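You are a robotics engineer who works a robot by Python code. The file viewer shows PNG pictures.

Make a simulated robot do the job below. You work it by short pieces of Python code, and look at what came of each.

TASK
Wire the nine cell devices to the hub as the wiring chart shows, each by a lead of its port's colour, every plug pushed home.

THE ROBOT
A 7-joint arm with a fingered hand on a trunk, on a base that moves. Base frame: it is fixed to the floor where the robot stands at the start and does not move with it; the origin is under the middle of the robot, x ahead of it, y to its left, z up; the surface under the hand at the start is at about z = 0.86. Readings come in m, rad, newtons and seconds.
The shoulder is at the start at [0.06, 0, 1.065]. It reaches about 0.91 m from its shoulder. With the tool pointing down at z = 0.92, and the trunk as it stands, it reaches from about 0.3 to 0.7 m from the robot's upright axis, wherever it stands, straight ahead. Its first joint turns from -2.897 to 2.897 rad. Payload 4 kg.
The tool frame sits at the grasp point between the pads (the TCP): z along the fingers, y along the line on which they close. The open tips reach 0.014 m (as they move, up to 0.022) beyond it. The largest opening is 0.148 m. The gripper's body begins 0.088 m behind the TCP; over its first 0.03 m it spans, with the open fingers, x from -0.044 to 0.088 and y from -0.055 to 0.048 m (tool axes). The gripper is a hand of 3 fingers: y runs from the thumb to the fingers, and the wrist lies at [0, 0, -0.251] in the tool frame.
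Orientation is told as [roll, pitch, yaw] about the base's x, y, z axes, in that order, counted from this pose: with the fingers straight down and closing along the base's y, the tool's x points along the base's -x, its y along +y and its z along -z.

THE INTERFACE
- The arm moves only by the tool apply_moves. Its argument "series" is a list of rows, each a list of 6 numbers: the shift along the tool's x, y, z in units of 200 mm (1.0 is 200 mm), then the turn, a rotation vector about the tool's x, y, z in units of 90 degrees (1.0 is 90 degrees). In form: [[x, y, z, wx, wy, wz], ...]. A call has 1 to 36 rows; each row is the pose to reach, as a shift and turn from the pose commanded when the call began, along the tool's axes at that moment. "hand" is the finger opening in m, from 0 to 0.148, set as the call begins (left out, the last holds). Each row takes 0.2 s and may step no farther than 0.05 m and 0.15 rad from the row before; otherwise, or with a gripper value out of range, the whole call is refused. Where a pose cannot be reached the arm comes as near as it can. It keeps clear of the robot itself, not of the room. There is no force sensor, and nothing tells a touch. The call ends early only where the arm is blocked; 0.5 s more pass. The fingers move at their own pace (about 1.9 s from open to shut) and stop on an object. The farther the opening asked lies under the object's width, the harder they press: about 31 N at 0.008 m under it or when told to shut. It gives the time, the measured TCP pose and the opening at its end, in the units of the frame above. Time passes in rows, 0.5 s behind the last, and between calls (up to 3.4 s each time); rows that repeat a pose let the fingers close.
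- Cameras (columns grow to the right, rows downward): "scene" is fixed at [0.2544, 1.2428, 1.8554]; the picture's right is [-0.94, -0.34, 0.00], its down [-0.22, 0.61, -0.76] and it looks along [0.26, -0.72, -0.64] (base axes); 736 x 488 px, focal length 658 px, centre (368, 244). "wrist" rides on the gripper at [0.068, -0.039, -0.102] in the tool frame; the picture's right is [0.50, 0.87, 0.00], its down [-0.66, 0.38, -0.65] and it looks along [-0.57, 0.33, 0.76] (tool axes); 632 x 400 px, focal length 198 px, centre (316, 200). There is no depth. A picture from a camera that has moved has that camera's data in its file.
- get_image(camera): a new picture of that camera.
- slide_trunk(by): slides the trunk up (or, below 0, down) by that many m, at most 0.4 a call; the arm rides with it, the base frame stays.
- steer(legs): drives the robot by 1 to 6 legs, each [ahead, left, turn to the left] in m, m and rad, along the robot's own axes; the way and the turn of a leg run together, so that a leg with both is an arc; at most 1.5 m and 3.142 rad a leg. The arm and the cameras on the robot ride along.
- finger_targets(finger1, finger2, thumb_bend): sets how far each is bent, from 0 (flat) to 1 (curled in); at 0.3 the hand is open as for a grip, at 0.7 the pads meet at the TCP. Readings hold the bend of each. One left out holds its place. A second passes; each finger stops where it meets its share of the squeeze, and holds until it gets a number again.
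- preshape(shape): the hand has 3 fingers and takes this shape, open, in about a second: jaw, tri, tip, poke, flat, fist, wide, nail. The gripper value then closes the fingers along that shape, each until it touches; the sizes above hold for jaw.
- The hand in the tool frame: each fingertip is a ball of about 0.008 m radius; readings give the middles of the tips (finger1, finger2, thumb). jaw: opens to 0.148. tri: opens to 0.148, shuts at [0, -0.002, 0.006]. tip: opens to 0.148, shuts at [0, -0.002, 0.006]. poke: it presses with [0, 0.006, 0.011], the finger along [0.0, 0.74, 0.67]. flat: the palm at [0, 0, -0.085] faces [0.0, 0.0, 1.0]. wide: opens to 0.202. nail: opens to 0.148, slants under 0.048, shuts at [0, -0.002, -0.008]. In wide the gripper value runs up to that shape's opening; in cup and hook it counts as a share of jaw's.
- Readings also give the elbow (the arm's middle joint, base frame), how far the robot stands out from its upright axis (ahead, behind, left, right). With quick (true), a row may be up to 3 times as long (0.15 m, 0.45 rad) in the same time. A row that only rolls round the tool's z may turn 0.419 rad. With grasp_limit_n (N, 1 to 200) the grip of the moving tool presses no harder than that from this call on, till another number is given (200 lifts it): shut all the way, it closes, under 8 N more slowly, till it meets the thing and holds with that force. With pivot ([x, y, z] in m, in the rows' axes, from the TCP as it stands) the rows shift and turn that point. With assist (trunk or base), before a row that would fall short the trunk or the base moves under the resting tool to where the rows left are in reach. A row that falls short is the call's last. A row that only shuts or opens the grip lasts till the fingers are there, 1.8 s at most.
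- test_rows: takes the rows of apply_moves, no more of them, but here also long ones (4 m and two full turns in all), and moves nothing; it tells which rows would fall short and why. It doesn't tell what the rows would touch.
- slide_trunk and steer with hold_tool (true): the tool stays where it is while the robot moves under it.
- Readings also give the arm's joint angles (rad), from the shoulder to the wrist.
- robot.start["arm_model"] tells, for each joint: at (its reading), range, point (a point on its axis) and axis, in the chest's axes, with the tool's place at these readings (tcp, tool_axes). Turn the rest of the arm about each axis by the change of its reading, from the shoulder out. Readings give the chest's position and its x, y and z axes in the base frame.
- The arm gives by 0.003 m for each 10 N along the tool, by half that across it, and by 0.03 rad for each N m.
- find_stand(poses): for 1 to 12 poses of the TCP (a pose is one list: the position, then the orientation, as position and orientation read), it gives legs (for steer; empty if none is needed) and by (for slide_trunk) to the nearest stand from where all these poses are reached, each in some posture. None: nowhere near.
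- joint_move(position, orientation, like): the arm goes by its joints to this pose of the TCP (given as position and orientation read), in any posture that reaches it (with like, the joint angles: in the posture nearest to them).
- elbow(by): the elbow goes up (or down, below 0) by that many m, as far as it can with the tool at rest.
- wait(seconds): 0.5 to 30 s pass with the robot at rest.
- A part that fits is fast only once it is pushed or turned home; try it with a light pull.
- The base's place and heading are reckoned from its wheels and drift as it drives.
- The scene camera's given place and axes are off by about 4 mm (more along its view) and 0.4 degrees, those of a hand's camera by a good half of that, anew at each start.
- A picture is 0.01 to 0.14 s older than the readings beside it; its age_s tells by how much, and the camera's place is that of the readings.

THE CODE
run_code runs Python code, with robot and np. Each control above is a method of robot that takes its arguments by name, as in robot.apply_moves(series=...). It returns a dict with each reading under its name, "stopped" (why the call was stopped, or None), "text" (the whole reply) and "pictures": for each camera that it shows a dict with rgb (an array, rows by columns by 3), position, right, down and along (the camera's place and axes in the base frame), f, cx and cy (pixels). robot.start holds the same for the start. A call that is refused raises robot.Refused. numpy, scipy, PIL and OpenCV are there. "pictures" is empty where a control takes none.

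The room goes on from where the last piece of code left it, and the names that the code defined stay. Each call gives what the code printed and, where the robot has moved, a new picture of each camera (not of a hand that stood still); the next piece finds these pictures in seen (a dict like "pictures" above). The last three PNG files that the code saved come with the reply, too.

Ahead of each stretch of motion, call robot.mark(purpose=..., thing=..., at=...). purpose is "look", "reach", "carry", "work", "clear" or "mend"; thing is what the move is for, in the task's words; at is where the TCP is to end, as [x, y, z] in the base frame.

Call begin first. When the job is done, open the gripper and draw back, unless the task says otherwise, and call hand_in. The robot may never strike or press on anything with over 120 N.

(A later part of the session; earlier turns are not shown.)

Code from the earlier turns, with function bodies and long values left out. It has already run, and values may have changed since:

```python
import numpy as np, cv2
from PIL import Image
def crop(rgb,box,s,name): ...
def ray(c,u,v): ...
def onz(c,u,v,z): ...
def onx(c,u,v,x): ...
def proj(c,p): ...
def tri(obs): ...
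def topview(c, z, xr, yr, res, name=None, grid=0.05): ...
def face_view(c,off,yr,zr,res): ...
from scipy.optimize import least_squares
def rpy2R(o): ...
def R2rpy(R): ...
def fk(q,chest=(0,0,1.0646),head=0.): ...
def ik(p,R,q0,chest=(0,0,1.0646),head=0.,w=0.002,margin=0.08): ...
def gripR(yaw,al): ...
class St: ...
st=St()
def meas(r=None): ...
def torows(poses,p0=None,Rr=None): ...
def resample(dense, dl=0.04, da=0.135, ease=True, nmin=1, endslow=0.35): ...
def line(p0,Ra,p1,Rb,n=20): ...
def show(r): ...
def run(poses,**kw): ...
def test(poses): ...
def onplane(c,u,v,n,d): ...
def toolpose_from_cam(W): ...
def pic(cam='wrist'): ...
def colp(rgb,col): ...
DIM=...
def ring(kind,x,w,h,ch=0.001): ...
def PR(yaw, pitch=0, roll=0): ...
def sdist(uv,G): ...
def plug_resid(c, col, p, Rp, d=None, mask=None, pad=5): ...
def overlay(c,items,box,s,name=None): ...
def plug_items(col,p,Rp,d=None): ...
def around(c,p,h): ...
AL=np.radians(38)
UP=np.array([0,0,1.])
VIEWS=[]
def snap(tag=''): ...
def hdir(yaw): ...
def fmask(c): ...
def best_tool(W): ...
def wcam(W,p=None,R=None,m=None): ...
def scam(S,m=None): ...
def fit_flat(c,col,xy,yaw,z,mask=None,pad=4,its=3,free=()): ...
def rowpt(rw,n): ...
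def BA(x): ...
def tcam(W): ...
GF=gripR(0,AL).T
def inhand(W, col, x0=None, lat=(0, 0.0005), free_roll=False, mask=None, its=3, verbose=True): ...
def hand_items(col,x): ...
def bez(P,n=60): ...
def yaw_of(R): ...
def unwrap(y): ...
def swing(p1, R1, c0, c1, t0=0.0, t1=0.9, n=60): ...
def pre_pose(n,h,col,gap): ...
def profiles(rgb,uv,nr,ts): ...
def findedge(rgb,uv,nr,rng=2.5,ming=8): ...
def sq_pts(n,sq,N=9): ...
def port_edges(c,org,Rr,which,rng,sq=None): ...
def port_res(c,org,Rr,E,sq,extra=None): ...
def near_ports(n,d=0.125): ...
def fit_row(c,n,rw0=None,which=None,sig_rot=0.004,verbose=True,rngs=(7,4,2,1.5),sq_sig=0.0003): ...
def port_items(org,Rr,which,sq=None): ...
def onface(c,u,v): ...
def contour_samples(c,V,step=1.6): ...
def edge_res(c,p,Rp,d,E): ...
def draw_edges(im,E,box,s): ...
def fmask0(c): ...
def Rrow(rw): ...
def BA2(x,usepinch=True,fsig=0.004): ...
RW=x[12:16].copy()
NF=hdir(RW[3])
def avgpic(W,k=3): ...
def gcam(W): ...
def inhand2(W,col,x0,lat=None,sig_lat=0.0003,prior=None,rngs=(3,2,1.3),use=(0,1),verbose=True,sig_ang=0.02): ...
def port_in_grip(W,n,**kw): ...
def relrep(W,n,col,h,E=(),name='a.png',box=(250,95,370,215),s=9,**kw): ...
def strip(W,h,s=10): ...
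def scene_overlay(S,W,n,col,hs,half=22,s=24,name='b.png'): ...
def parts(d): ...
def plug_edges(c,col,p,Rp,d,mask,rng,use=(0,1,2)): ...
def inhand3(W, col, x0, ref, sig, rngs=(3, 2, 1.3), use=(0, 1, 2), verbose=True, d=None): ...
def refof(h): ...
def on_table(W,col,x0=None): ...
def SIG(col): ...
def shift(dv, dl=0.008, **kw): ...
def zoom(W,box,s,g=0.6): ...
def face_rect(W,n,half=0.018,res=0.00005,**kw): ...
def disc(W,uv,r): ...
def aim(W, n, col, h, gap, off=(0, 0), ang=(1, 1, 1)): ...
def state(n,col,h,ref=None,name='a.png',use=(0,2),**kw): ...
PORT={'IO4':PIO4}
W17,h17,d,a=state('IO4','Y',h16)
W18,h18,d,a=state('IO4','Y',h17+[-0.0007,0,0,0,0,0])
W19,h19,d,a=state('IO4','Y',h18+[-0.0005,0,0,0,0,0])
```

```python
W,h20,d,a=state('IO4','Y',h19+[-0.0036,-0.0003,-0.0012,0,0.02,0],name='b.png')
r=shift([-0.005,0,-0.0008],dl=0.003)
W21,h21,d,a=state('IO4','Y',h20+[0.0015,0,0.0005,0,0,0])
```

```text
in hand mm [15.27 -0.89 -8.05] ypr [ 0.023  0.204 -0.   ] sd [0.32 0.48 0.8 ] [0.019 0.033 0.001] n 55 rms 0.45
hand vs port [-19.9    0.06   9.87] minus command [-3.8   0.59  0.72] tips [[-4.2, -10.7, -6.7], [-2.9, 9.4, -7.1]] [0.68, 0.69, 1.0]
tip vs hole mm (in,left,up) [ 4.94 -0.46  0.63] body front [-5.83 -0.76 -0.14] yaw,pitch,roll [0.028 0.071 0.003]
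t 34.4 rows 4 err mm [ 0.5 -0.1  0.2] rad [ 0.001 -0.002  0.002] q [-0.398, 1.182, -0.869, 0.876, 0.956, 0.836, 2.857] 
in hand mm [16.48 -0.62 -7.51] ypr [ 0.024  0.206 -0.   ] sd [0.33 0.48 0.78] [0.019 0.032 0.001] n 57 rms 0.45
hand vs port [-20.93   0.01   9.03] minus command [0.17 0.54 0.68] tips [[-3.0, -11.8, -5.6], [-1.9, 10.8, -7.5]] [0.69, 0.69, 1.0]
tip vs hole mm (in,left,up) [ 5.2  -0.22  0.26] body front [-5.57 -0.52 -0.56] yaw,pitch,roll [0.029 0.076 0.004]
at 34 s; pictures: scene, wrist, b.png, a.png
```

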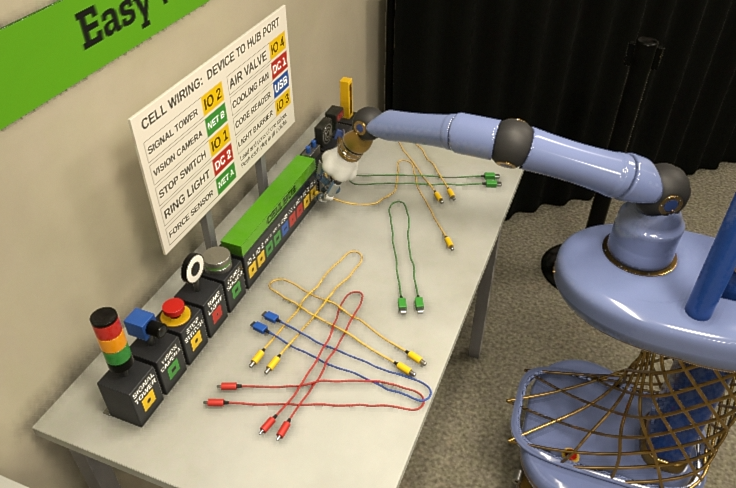

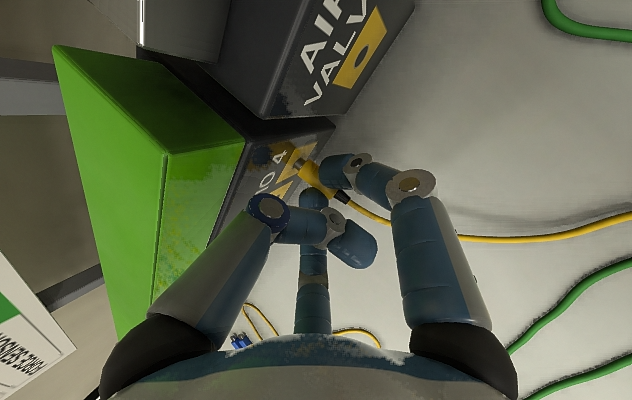

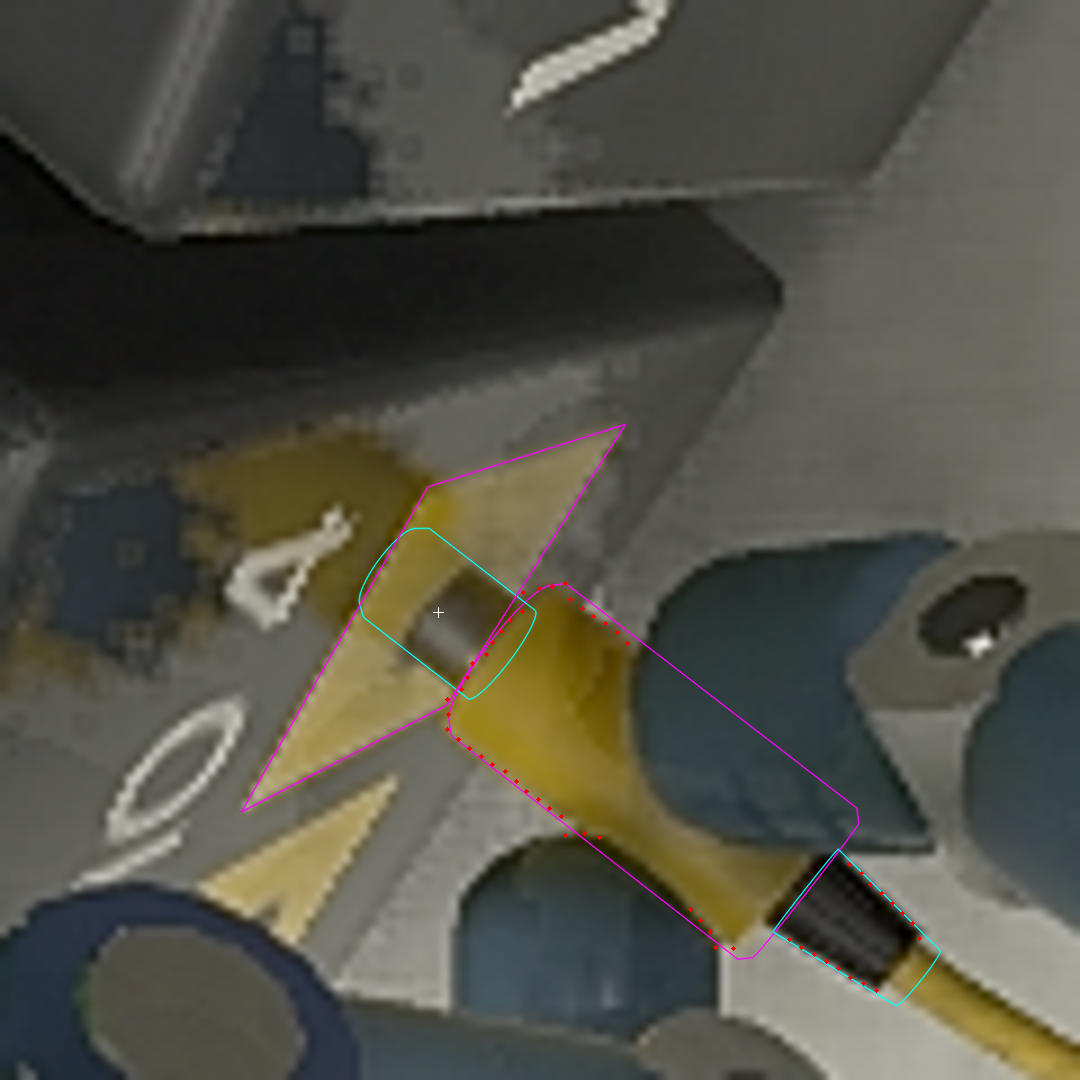

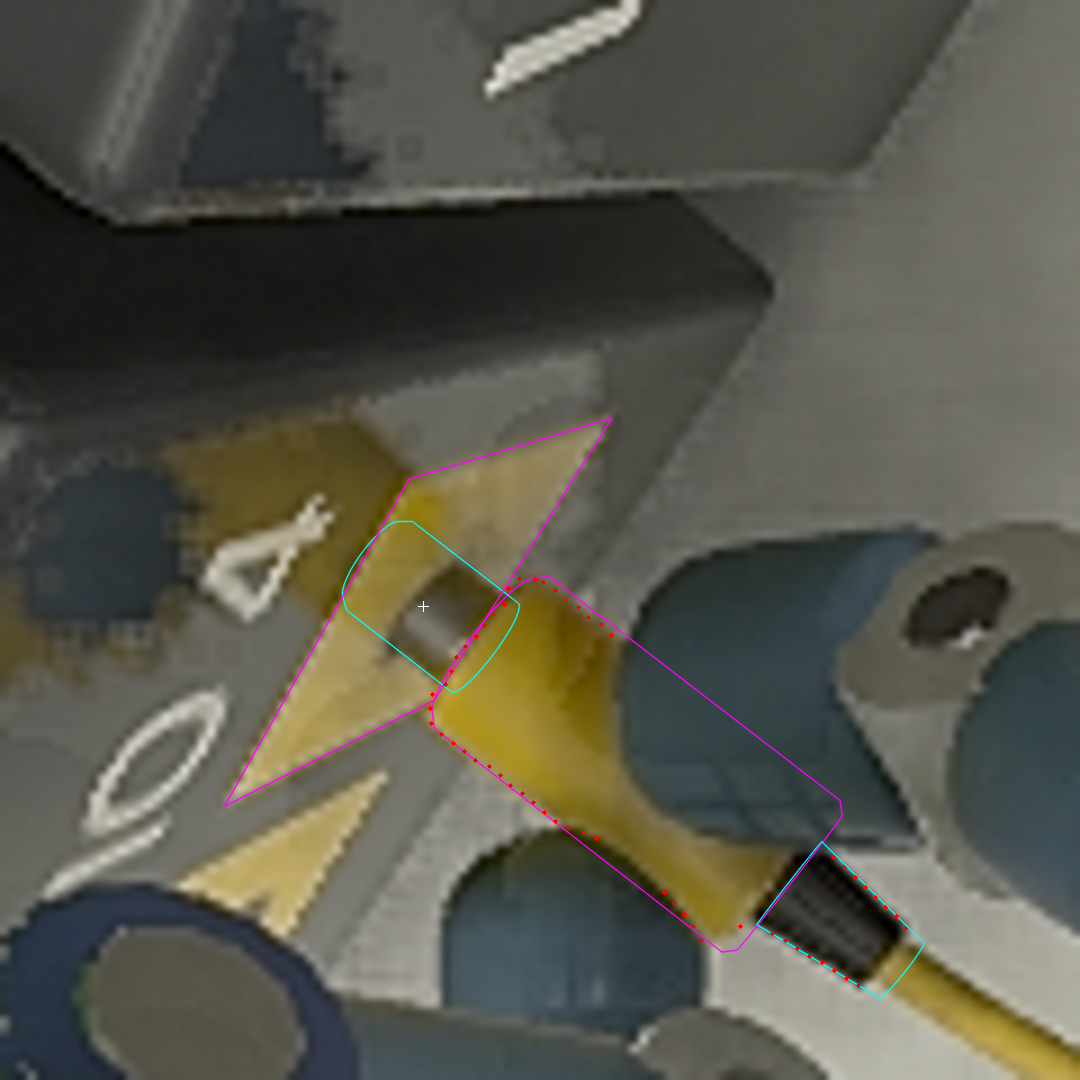

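```python
r=shift([-0.0015,0,0],dl=0.003)
r=robot.finger_targets(finger1=0.62,finger2=0.62); st.last=r; show(r)
def seated(n,col,depth0,name='a.png',box=(250,95,390,235),s=8,W=None,verbose=True):
    # pose of a plug that sits in port n: only depth, yaw and pitch are free
    if W is None:
        W=pic('wrist'); W['read']=st.last; W['cmd']=(st.p.copy(),st.R.copy()); avgpic(W,2); VIEWS.append(W)
    pg,Rg_,x,og=port_in_grip(W,n,verbose=False); c=gcam(W); m=fmask0(c); d=DIM[col]; best=None
    un=lambda x:(pg+Rg_@(PR(x[1],x[2])@np.array([x[0],0,0])+[0,x[3],x[4]]),Rg_@PR(x[1],x[2]),d)
    for d0 in np.atleast_1d(depth0):
        x=np.array([d0,0,0.02,0,0])
        for rng in(3,2,1.3):
            E=plug_edges(c,col,*un(x),m,rng,(0,2)); w=np.ones(len(E))
            if len(E)<8: break
            for it in range(2):
                x=least_squares(lambda x:np.r_[w*edge_res(c,*un(x),E)/0.9,x[1]/0.03,x[2]/0.08,x[3:]/0.0002],x,x_scale=[1e-3,.03,.03,1e-3,1e-3]).x; w=1/np.sqrt(1+(edge_res(c,*un(x),E)/0.4)**2)
        if len(E)>=8:
            sc=np.exp(-(edge_res(c,*un(x),E)/0.6)**2).sum()
            if best is None or sc>best[0]: best=(sc,x,E)
    sc,x,E=best
    if verbose: print(n,'body front to plate mm',round(x[0]*1e3,2),'yaw,pitch',x[1:3].round(3),'off',(x[3:]*1e3).round(2),'n',len(E),'score',round(sc,1),'| hand vs port',(-Rg_.T@pg*1e3).round(2),'minus command',((-Rg_.T@pg-Rrow(RW).T@(W['cmd'][0]-PORT[n]))*1e3).round(1))
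    if name:
        c['rgb']=(255*(c['rgb']/255.)**0.7).astype(np.uint8)
        Image.fromarray(draw_edges(overlay(c,plug_items(col,*un(x)[:2])+port_items(og,Rg_,[n]),box,s),E,box,s)).save(name)
    return x,W,(pg,Rg_)
xs,W22,(pg,Rg_)=seated('IO4','Y',[-0.007,-0.005])
```

```text
t 34.9 rows 1 err mm [ 1.6  0.8 -0.5] rad [-0.001 -0.002  0.002] q [-0.405, 1.176, -0.866, 0.892, 0.956, 0.829, 2.85] 
{'t': 36.1, 'stopped': None, 'position': [0.8103, 0.0437, 0.9087], 'orientation': [-0.531, -0.001, 1.541], 'width': 0.0375, 'bend': [0.62, 0.62, 1.0], 'fingertips': [[0.0194, 0.0118, 0.0057], [-0.0198, 0.0115, 0.0052], [0.0004, 0.0284, -0.0383]], 'joint angles': [-0.405, 1.176, -0.866, 0.892, 0.956, 0.829, 2.852], 'chest position': [0.0004, 0.0005, 1.0654], 'robot x, y, heading': [0.003, 0.0004, -0.002]}
IO4 body front to plate mm -5.46 yaw,pitch [-0.001  0.138] off [-0.01 -0.05] n 83 score 64.4 | hand vs port [-22.29   0.74   7.64] minus command [ 0.3  1.3 -0.7]
at 36 s; pictures: scene, wrist, a.png
```

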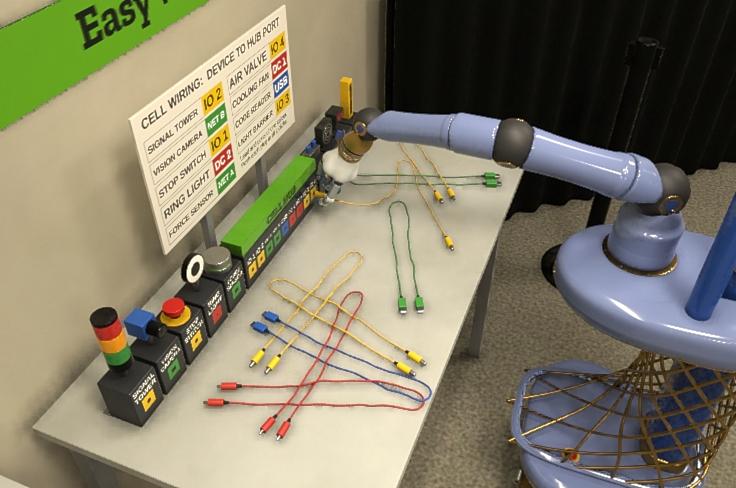

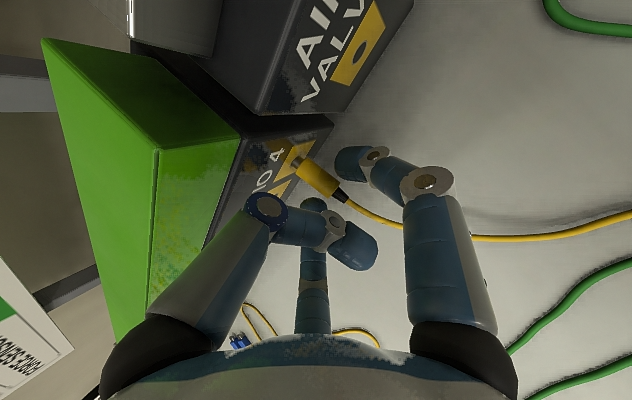

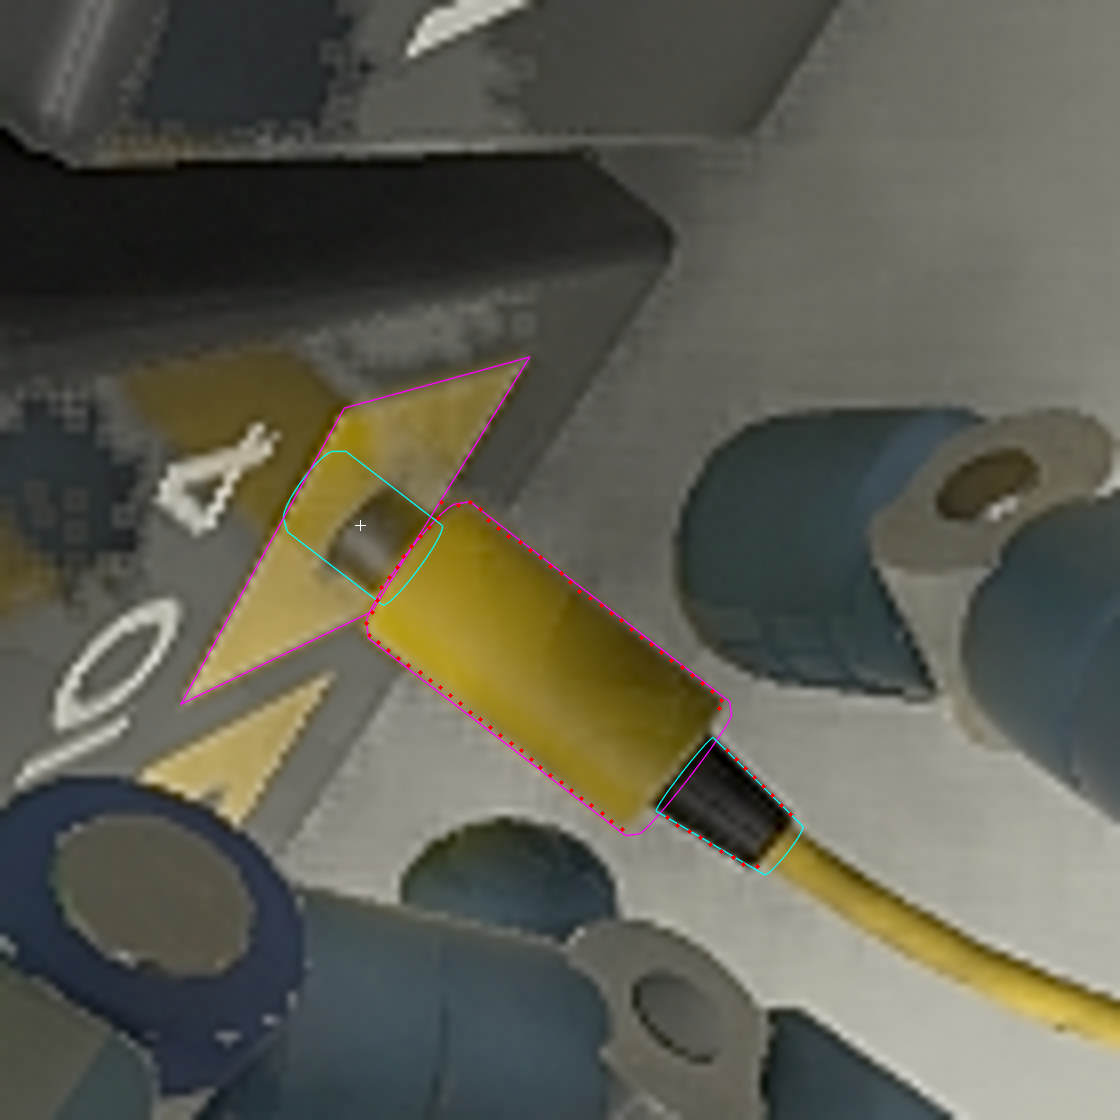

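```python
DIM['Y'].update(L=0.028,w=0.014,h=0.014,tl=0.011,tw=0.008,th=0.008,bl=0.0102,b0=0.0076,b1=0.0052)
TIPB=np.array([0,0.0050,0.0025])
G=st.R@GF
tgt=pg+Rg_@(PR(0,0.138)@np.array([-0.0055-0.028-0.0075,0,0])+[0,0,0.001])   # where the tips' middle is to go, grip frame
tw=st.p+G@tgt; R1=gripR(RW[3],AL); p1=tw-R1@TIPB
robot.mark(purpose='work',thing='yellow lead, first plug, push home in hub port IO 4',at=list(p1+0.008*NF))
r=run(resample(line(st.p,st.R,p1,R1),dl=0.008,da=0.06))
xs,W23,(pg,Rg_)=seated('IO4','Y',[-0.0055],name='b.png')
print('tips-to-be vs port',(Rg_.T@(GF.T@TIPB-pg)*1e3).round(1))
r=robot.finger_targets(finger1=0.8,finger2=0.8); st.last=r; show(r)
xs,W24,(pg,Rg_)=seated('IO4','Y',[-0.0055])
print('tips vs port',((np.array(st.last['fingertips'][:2])@GF-pg)@Rg_*1e3).round(1))
```

```text
t 37.4 rows 4 err mm [ 0.5 -0.2 -0.8] rad [-0.004  0.002 -0.004] q [-0.49, 1.051, -0.773, 1.229, 1.07, 0.52, 2.62] 
IO4 body front to plate mm -5.49 yaw,pitch [0.016 0.102] off [-0.07 -0.05] n 86 score 76.3 | hand vs port [-39.18  -1.29   0.83] minus command [-0.6 -0.1 -0.4]
tips-to-be vs port [-41.6  -1.3  -4.2]
{'t': 38.4, 'stopped': None, 'position': [0.7923, 0.0427, 0.9006], 'orientation': [-0.661, 0.003, 1.531], 'width': 0.033, 'bend': [0.72, 0.73, 1.0], 'fingertips': [[0.0075, 0.001, -0.0006], [-0.0069, -0.0002, -0.0008], [0.0007, 0.0278, -0.0385]], 'joint angles': [-0.492, 1.051, -0.773, 1.23, 1.07, 0.522, 2.62], 'chest position': [0.0003, 0.0006, 1.0654], 'robot x, y, heading': [0.0029, 0.0004, -0.002]}
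IO4 body front to plate mm -4.76 yaw,pitch [ 0.004 -0.031] off [0.03 0.05] n 74 score 63.6 | hand vs port [-40.33  -1.    -0.36] minus command [-1.8  0.2 -1.6]
tips vs port [[-41.5  -8.5  -0.5]
 [-40.7   5.9   0.4]]
at 38 s; pictures: scene, wrist, b.png, a.png
```

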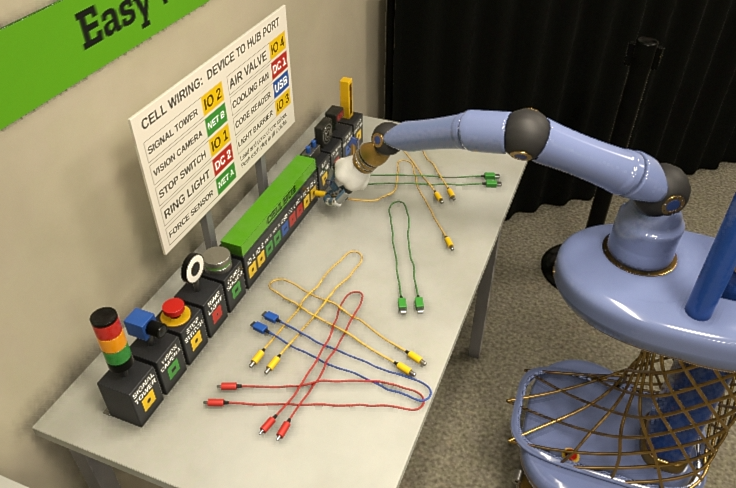

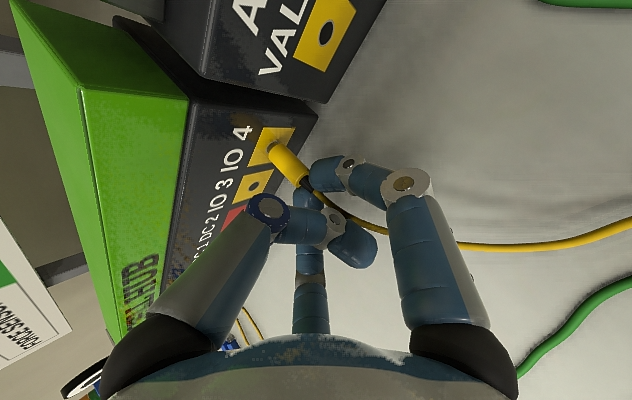

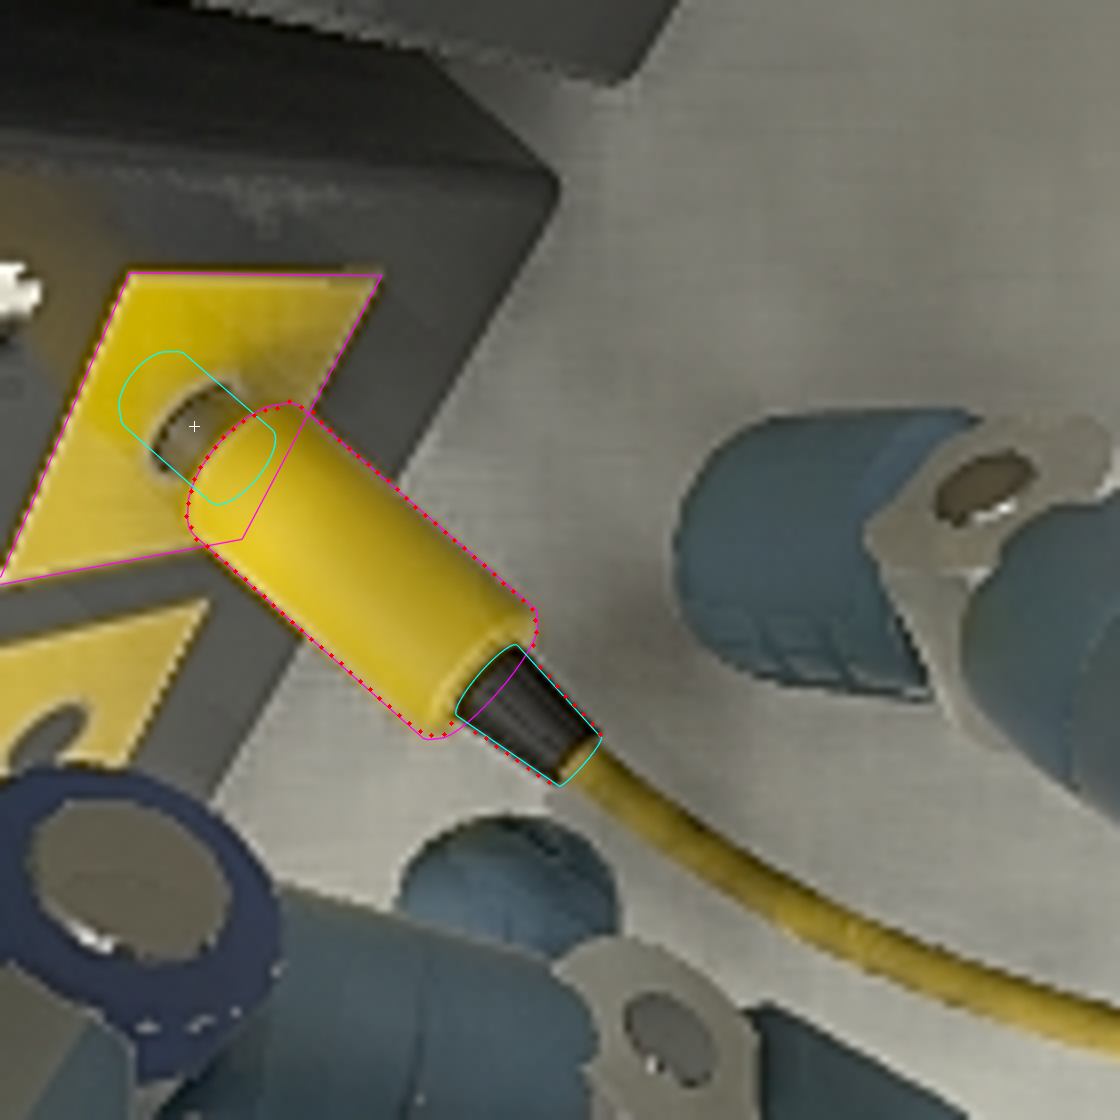

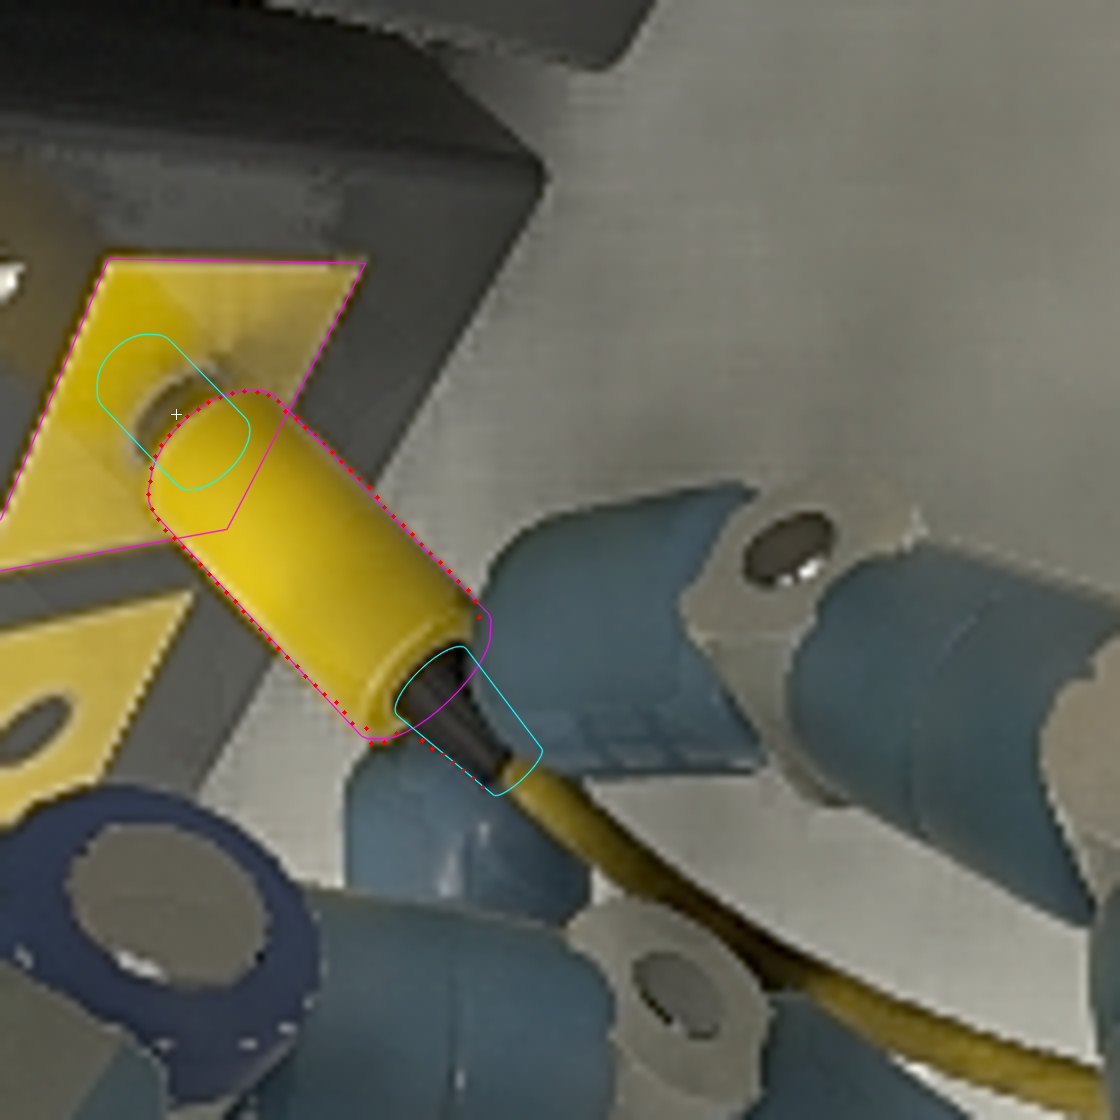

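```python
r=shift([0.005,0.0007,-0.0003],dl=0.0025)
xs,W25,(pg,Rg_)=seated('IO4','Y',[-0.004,-0.002,0])
print('tips vs port',((np.array(st.last['fingertips'][:2])@GF-pg)@Rg_*1e3).round(1))
```

```text
t 39.7 rows 4 err mm [-1.8  2.6 -2. ] rad [-0.001  0.002 -0.001] q [-0.487, 1.065, -0.775, 1.204, 1.066, 0.531, 2.635] 
IO4 body front to plate mm -4.66 yaw,pitch [-0.005 -0.097] off [0.06 0.08] n 84 score 69.4 | hand vs port [-36.     1.55  -1.73] minus command [-2.4  2.1 -2.6]
tips vs port [[-39.4  -2.   -4. ]
 [-38.2   5.4  -1.7]]
at 40 s; pictures: scene, wrist, a.png
```

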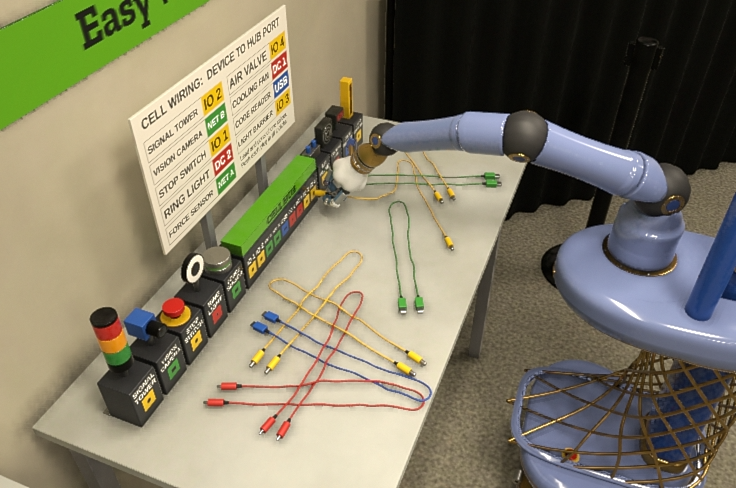

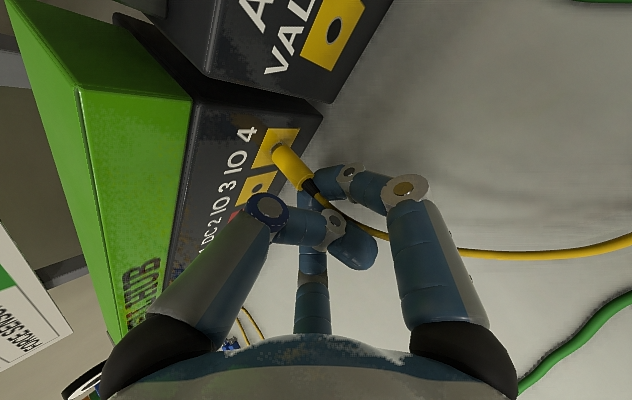

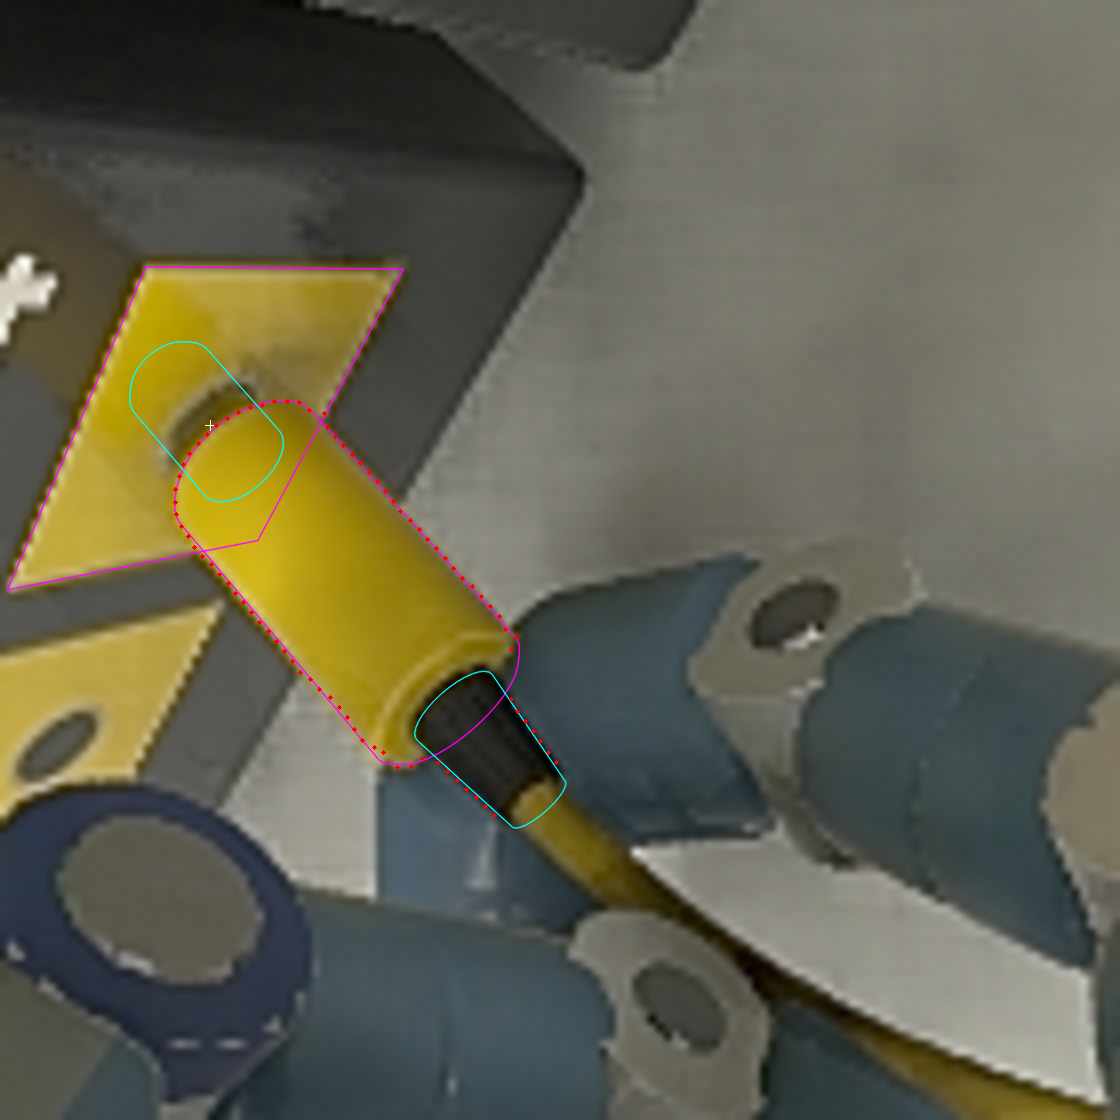

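```python
robot.mark(purpose='mend',thing='yellow lead, first plug, set the fingers anew behind its shoulder',at=list(st.p-0.006*NF))
r=shift([-0.005,-0.0003,0],dl=0.004)
r=robot.finger_targets(finger1=0.64,finger2=0.64); st.last=r
xs,W26,(pg,Rg_)=seated('IO4','Y',[-0.005],name='b.png')
print('tips vs port',((np.array(st.last['fingertips'][:2])@GF-pg)@Rg_*1e3).round(1),st.last['fingertips'])
TIPF=np.array([0,0.0058,0.002])
cur=Rg_.T@(GF.T@TIPF-pg); want=np.array([xs[0]-0.028-0.0085,0,-0.0015]); print(cur,want)
r=shift(want-cur,dl=0.004)
r=robot.finger_targets(finger1=0.68,finger2=0.68); st.last=r
xs,W27,(pg,Rg_)=seated('IO4','Y',[-0.005])
print('tips vs port',((np.array(st.last['fingertips'][:2])@GF-pg)@Rg_*1e3).round(1),st.last['fingertips'],st.last['bend'])
```

```text
t 40.5 rows 2 err mm [ 0.9  1.6 -2.1] rad [ 0.001  0.    -0.002] q [-0.49, 1.049, -0.766, 1.23, 1.073, 0.515, 2.616] 
IO4 body front to plate mm -5.67 yaw,pitch [ 0.001 -0.031] off [0.08 0.07] n 82 score 71.4 | hand vs port [-39.6   -0.55   1.42] minus command [-1.   0.3  0.5]
tips vs port [[-44.8 -19.1  -9.5]
 [-43.8  16.8  -9.7]] [[0.0185, 0.0108, 0.0055], [-0.0174, 0.0102, 0.0061], [0.0004, 0.0281, -0.0396]]
[-0.0429268  -0.00054812 -0.00373216] [-0.04216894  0.         -0.0015    ]
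t 41.9 rows 1 err mm [-0.8 -0.4  1.8] rad [ 0.     0.    -0.005] q [-0.492, 1.047, -0.775, 1.225, 1.066, 0.525, 2.625] 
IO4 body front to plate mm -5.77 yaw,pitch [ 0.    -0.032] off [0.07 0.06] n 84 score 71.5 | hand vs port [-38.6    0.03   4.04] minus command [-0.8  0.3  0.9]
tips vs port [[-38.6 -10.9  -4.4]
 [-39.1  10.4  -4.3]] [[0.0109, 0.0052, 0.0067], [-0.0104, 0.0056, 0.0062], [0.0001, 0.0279, -0.0377]] [0.68, 0.68, 1.0]
at 43 s; pictures: scene, wrist, b.png, a.png
```

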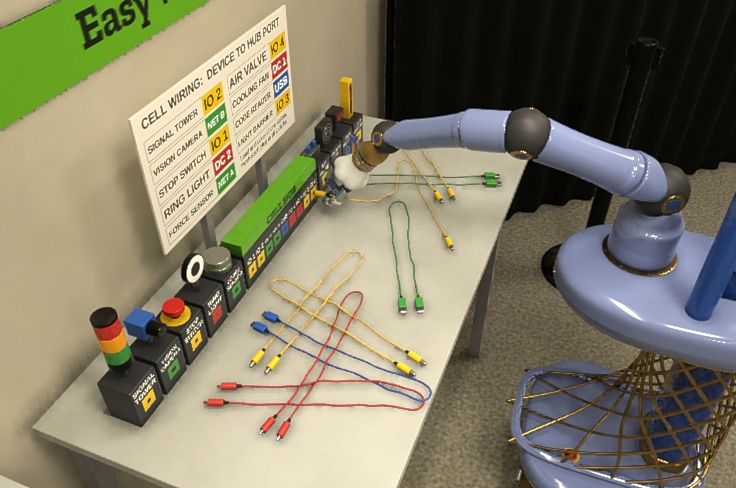

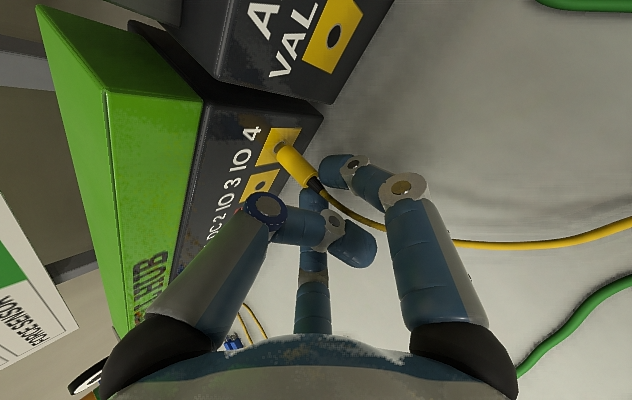

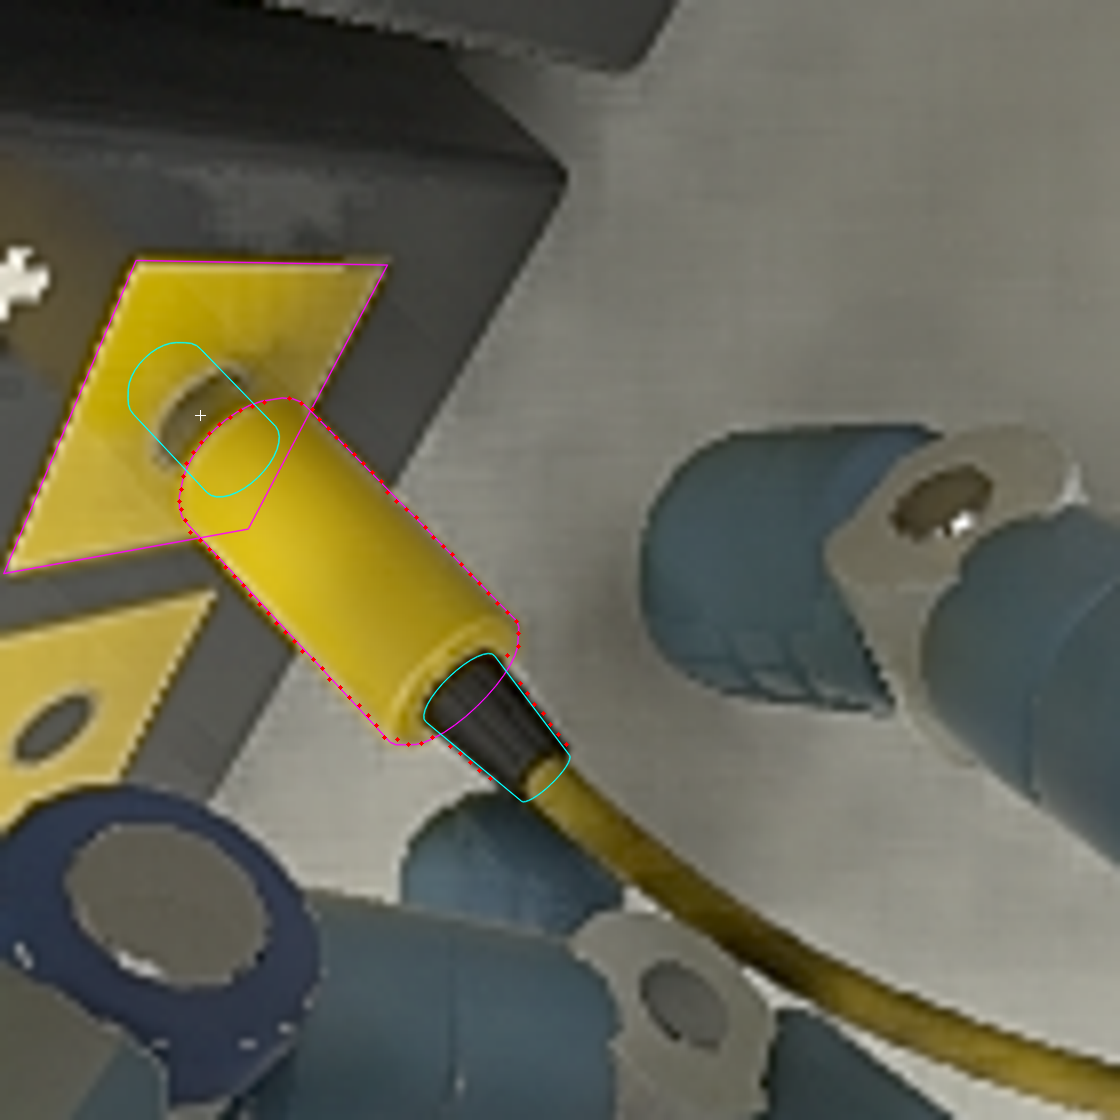

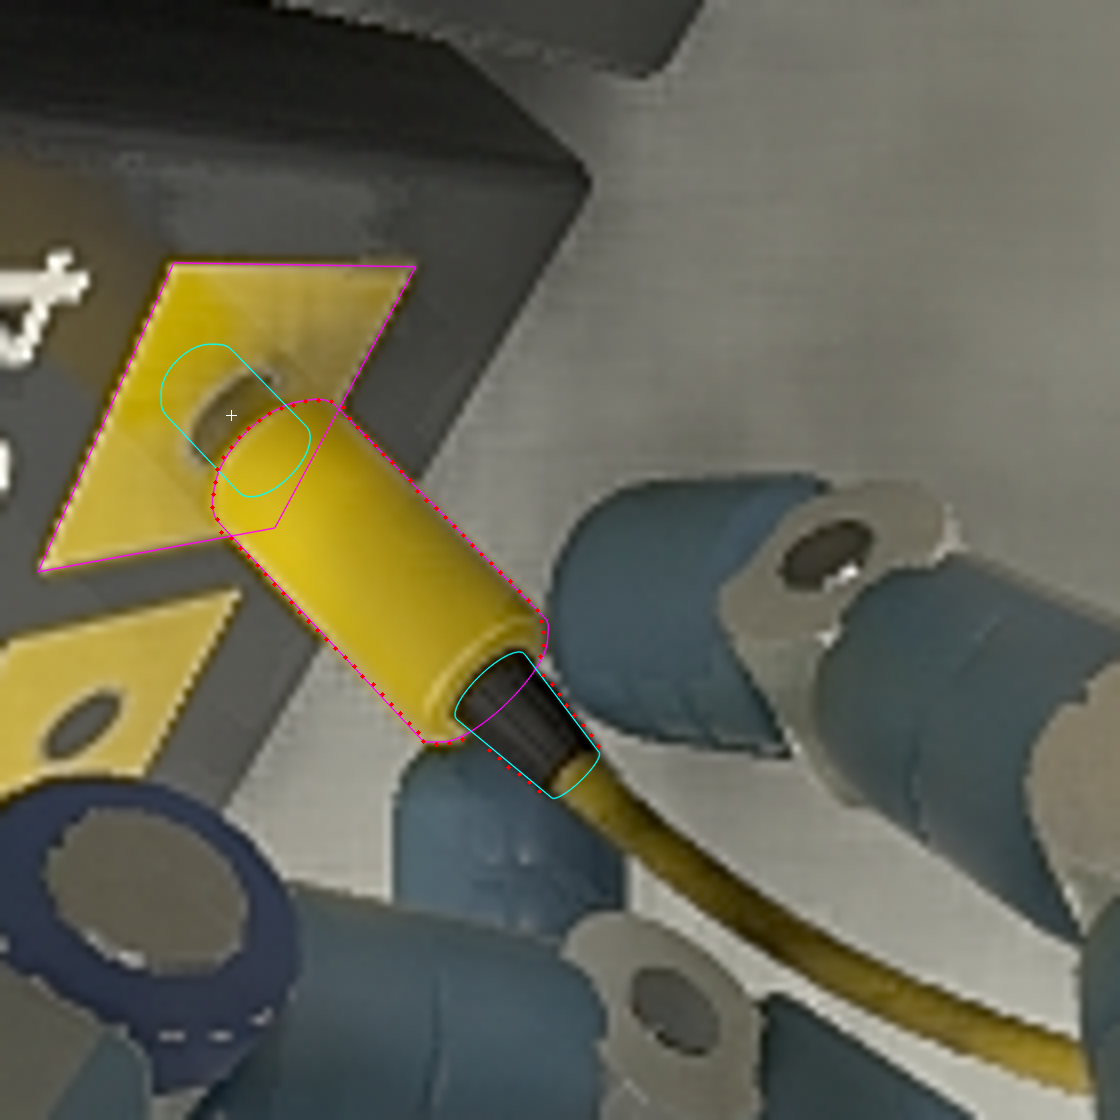

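```python
robot.mark(purpose='work',thing='yellow lead, first plug, push home in hub port IO 4',at=list(st.p+0.008*NF+0.004*UP))
Rw=Rrow(RW)
path=[(st.p+Rw@np.array(v),st.R) for v in [(-0.0015,0,0.002),(-0.001,0,0.0045),(0.001,0,0.0048),(0.003,0,0.0048),(0.005,0,0.0048),(0.006,0,0.0048)]]
r=run(path)
xs,W28,(pg,Rg_)=seated('IO4','Y',[-0.005,-0.003,-0.001])
print('tips vs port',((np.array(st.last['fingertips'][:2])@GF-pg)@Rg_*1e3).round(1),st.last['fingertips'],st.last['bend'])
```

```text
t 44.5 rows 6 err mm [-2.8 -0.4 -0.9] rad [ 0.     0.005 -0.004] q [-0.485, 1.061, -0.787, 1.19, 1.054, 0.553, 2.653] 
IO4 body front to plate mm -5.56 yaw,pitch [-0.02  -0.088] off [0.1  0.08] n 76 score 64.0 | hand vs port [-35.06   0.48   6.77] minus command [-3.2  0.8 -1.2]
tips vs port [[-37.6 -10.1  -0.3]
 [-36.   11.   -2.3]] [[0.0106, 0.0063, 0.0041], [-0.0105, 0.0063, 0.0066], [0.0005, 0.0279, -0.0401]] [0.69, 0.68, 1.0]
at 44 s; pictures: scene, wrist, a.png
```

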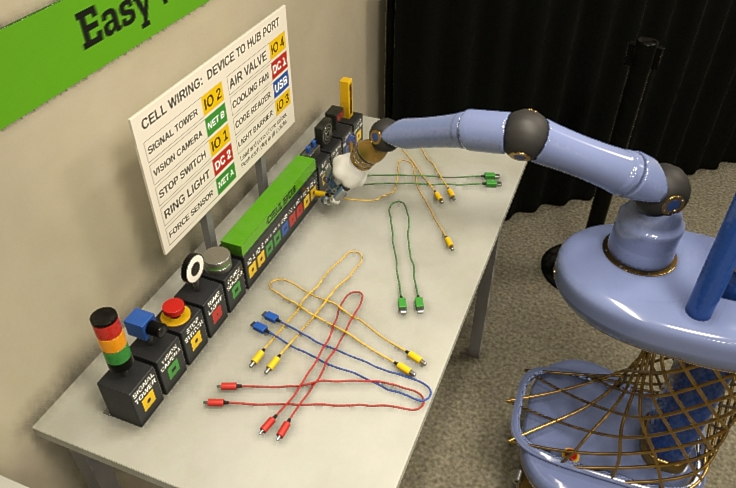

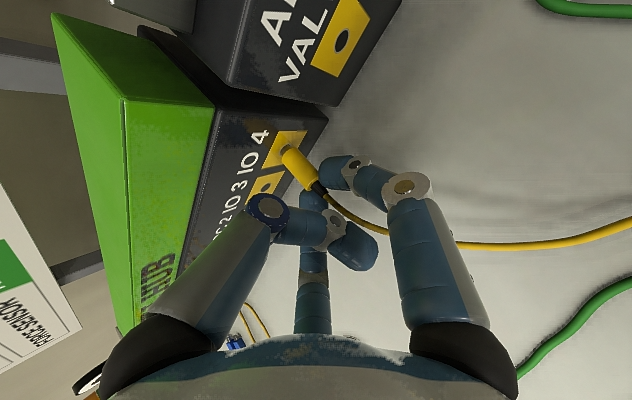

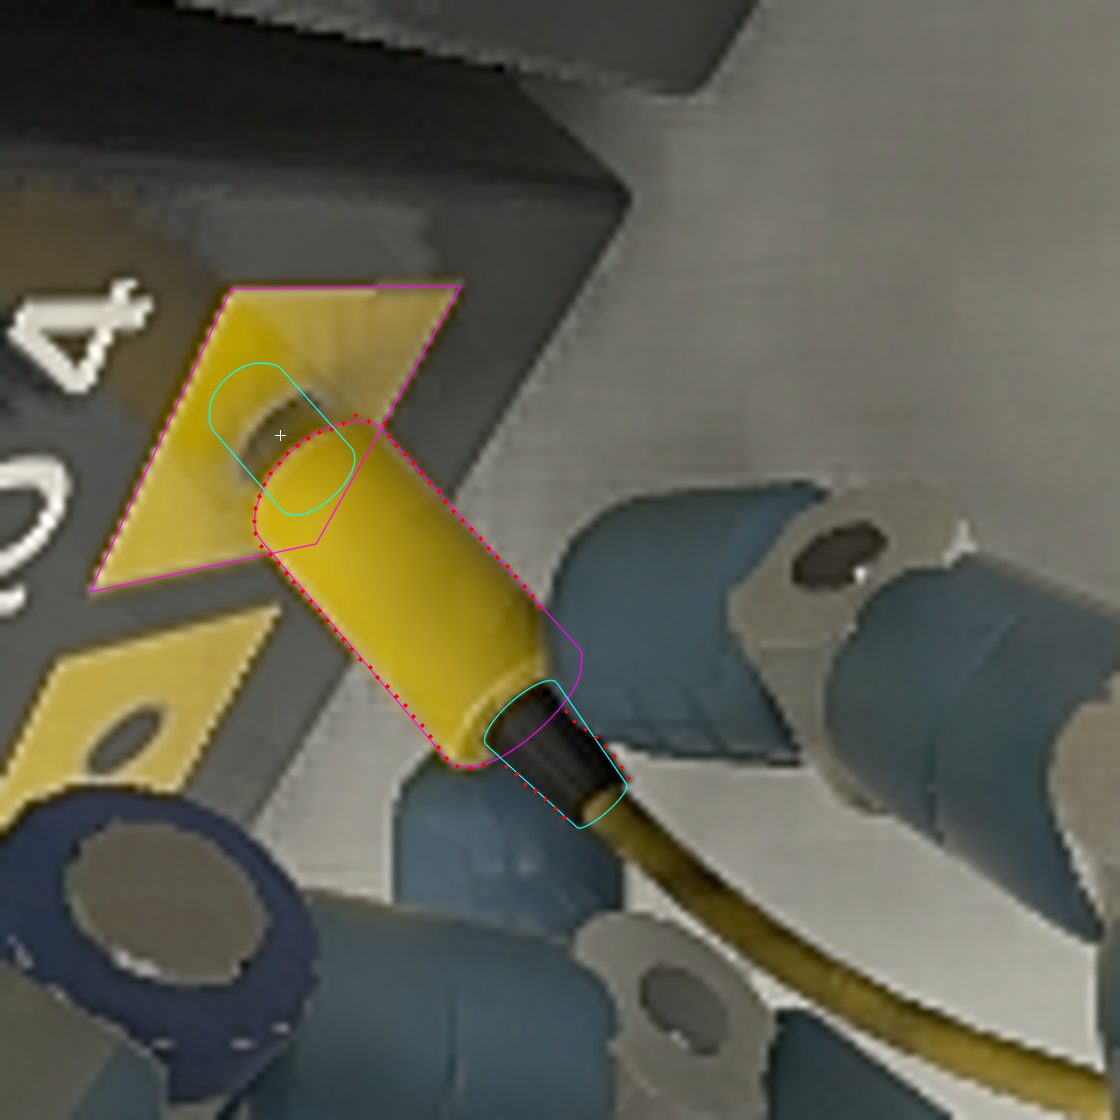

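```python
path=[(st.p+Rw@np.array(v),st.R) for v in [(0.0005,-0.0003,-0.002),(0.0015,-0.0006,-0.004),(0.003,-0.0006,-0.0045),(0.004,-0.0006,-0.0045)]]
r=run(path)
xs,W29,(pg,Rg_)=seated('IO4','Y',[-0.005,-0.003,-0.001])
print('tips vs port',((np.array(st.last['fingertips'][:2])@GF-pg)@Rg_*1e3).round(1),st.last['fingertips'],st.last['bend'])
```

```text
t 45.7 rows 4 err mm [ 1.2  0.6 -1.1] rad [ 0.  0. -0.] q [-0.471, 1.082, -0.785, 1.157, 1.054, 0.553, 2.663] 
IO4 body front to plate mm -5.49 yaw,pitch [ 0.018 -0.034] off [0.   0.05] n 87 score 73.8 | hand vs port [-28.08   0.24   2.86] minus command [-0.3  1.1 -0.6]
tips vs port [[-36.1  -3.5 -12.7]
 [-29.9   8.2  -7.6]] [[0.0037, 0.0159, 0.0073], [-0.008, 0.0079, 0.0071], [0.0005, 0.0279, -0.0401]] [0.68, 0.68, 1.0]
at 46 s; pictures: scene, wrist, a.png
```

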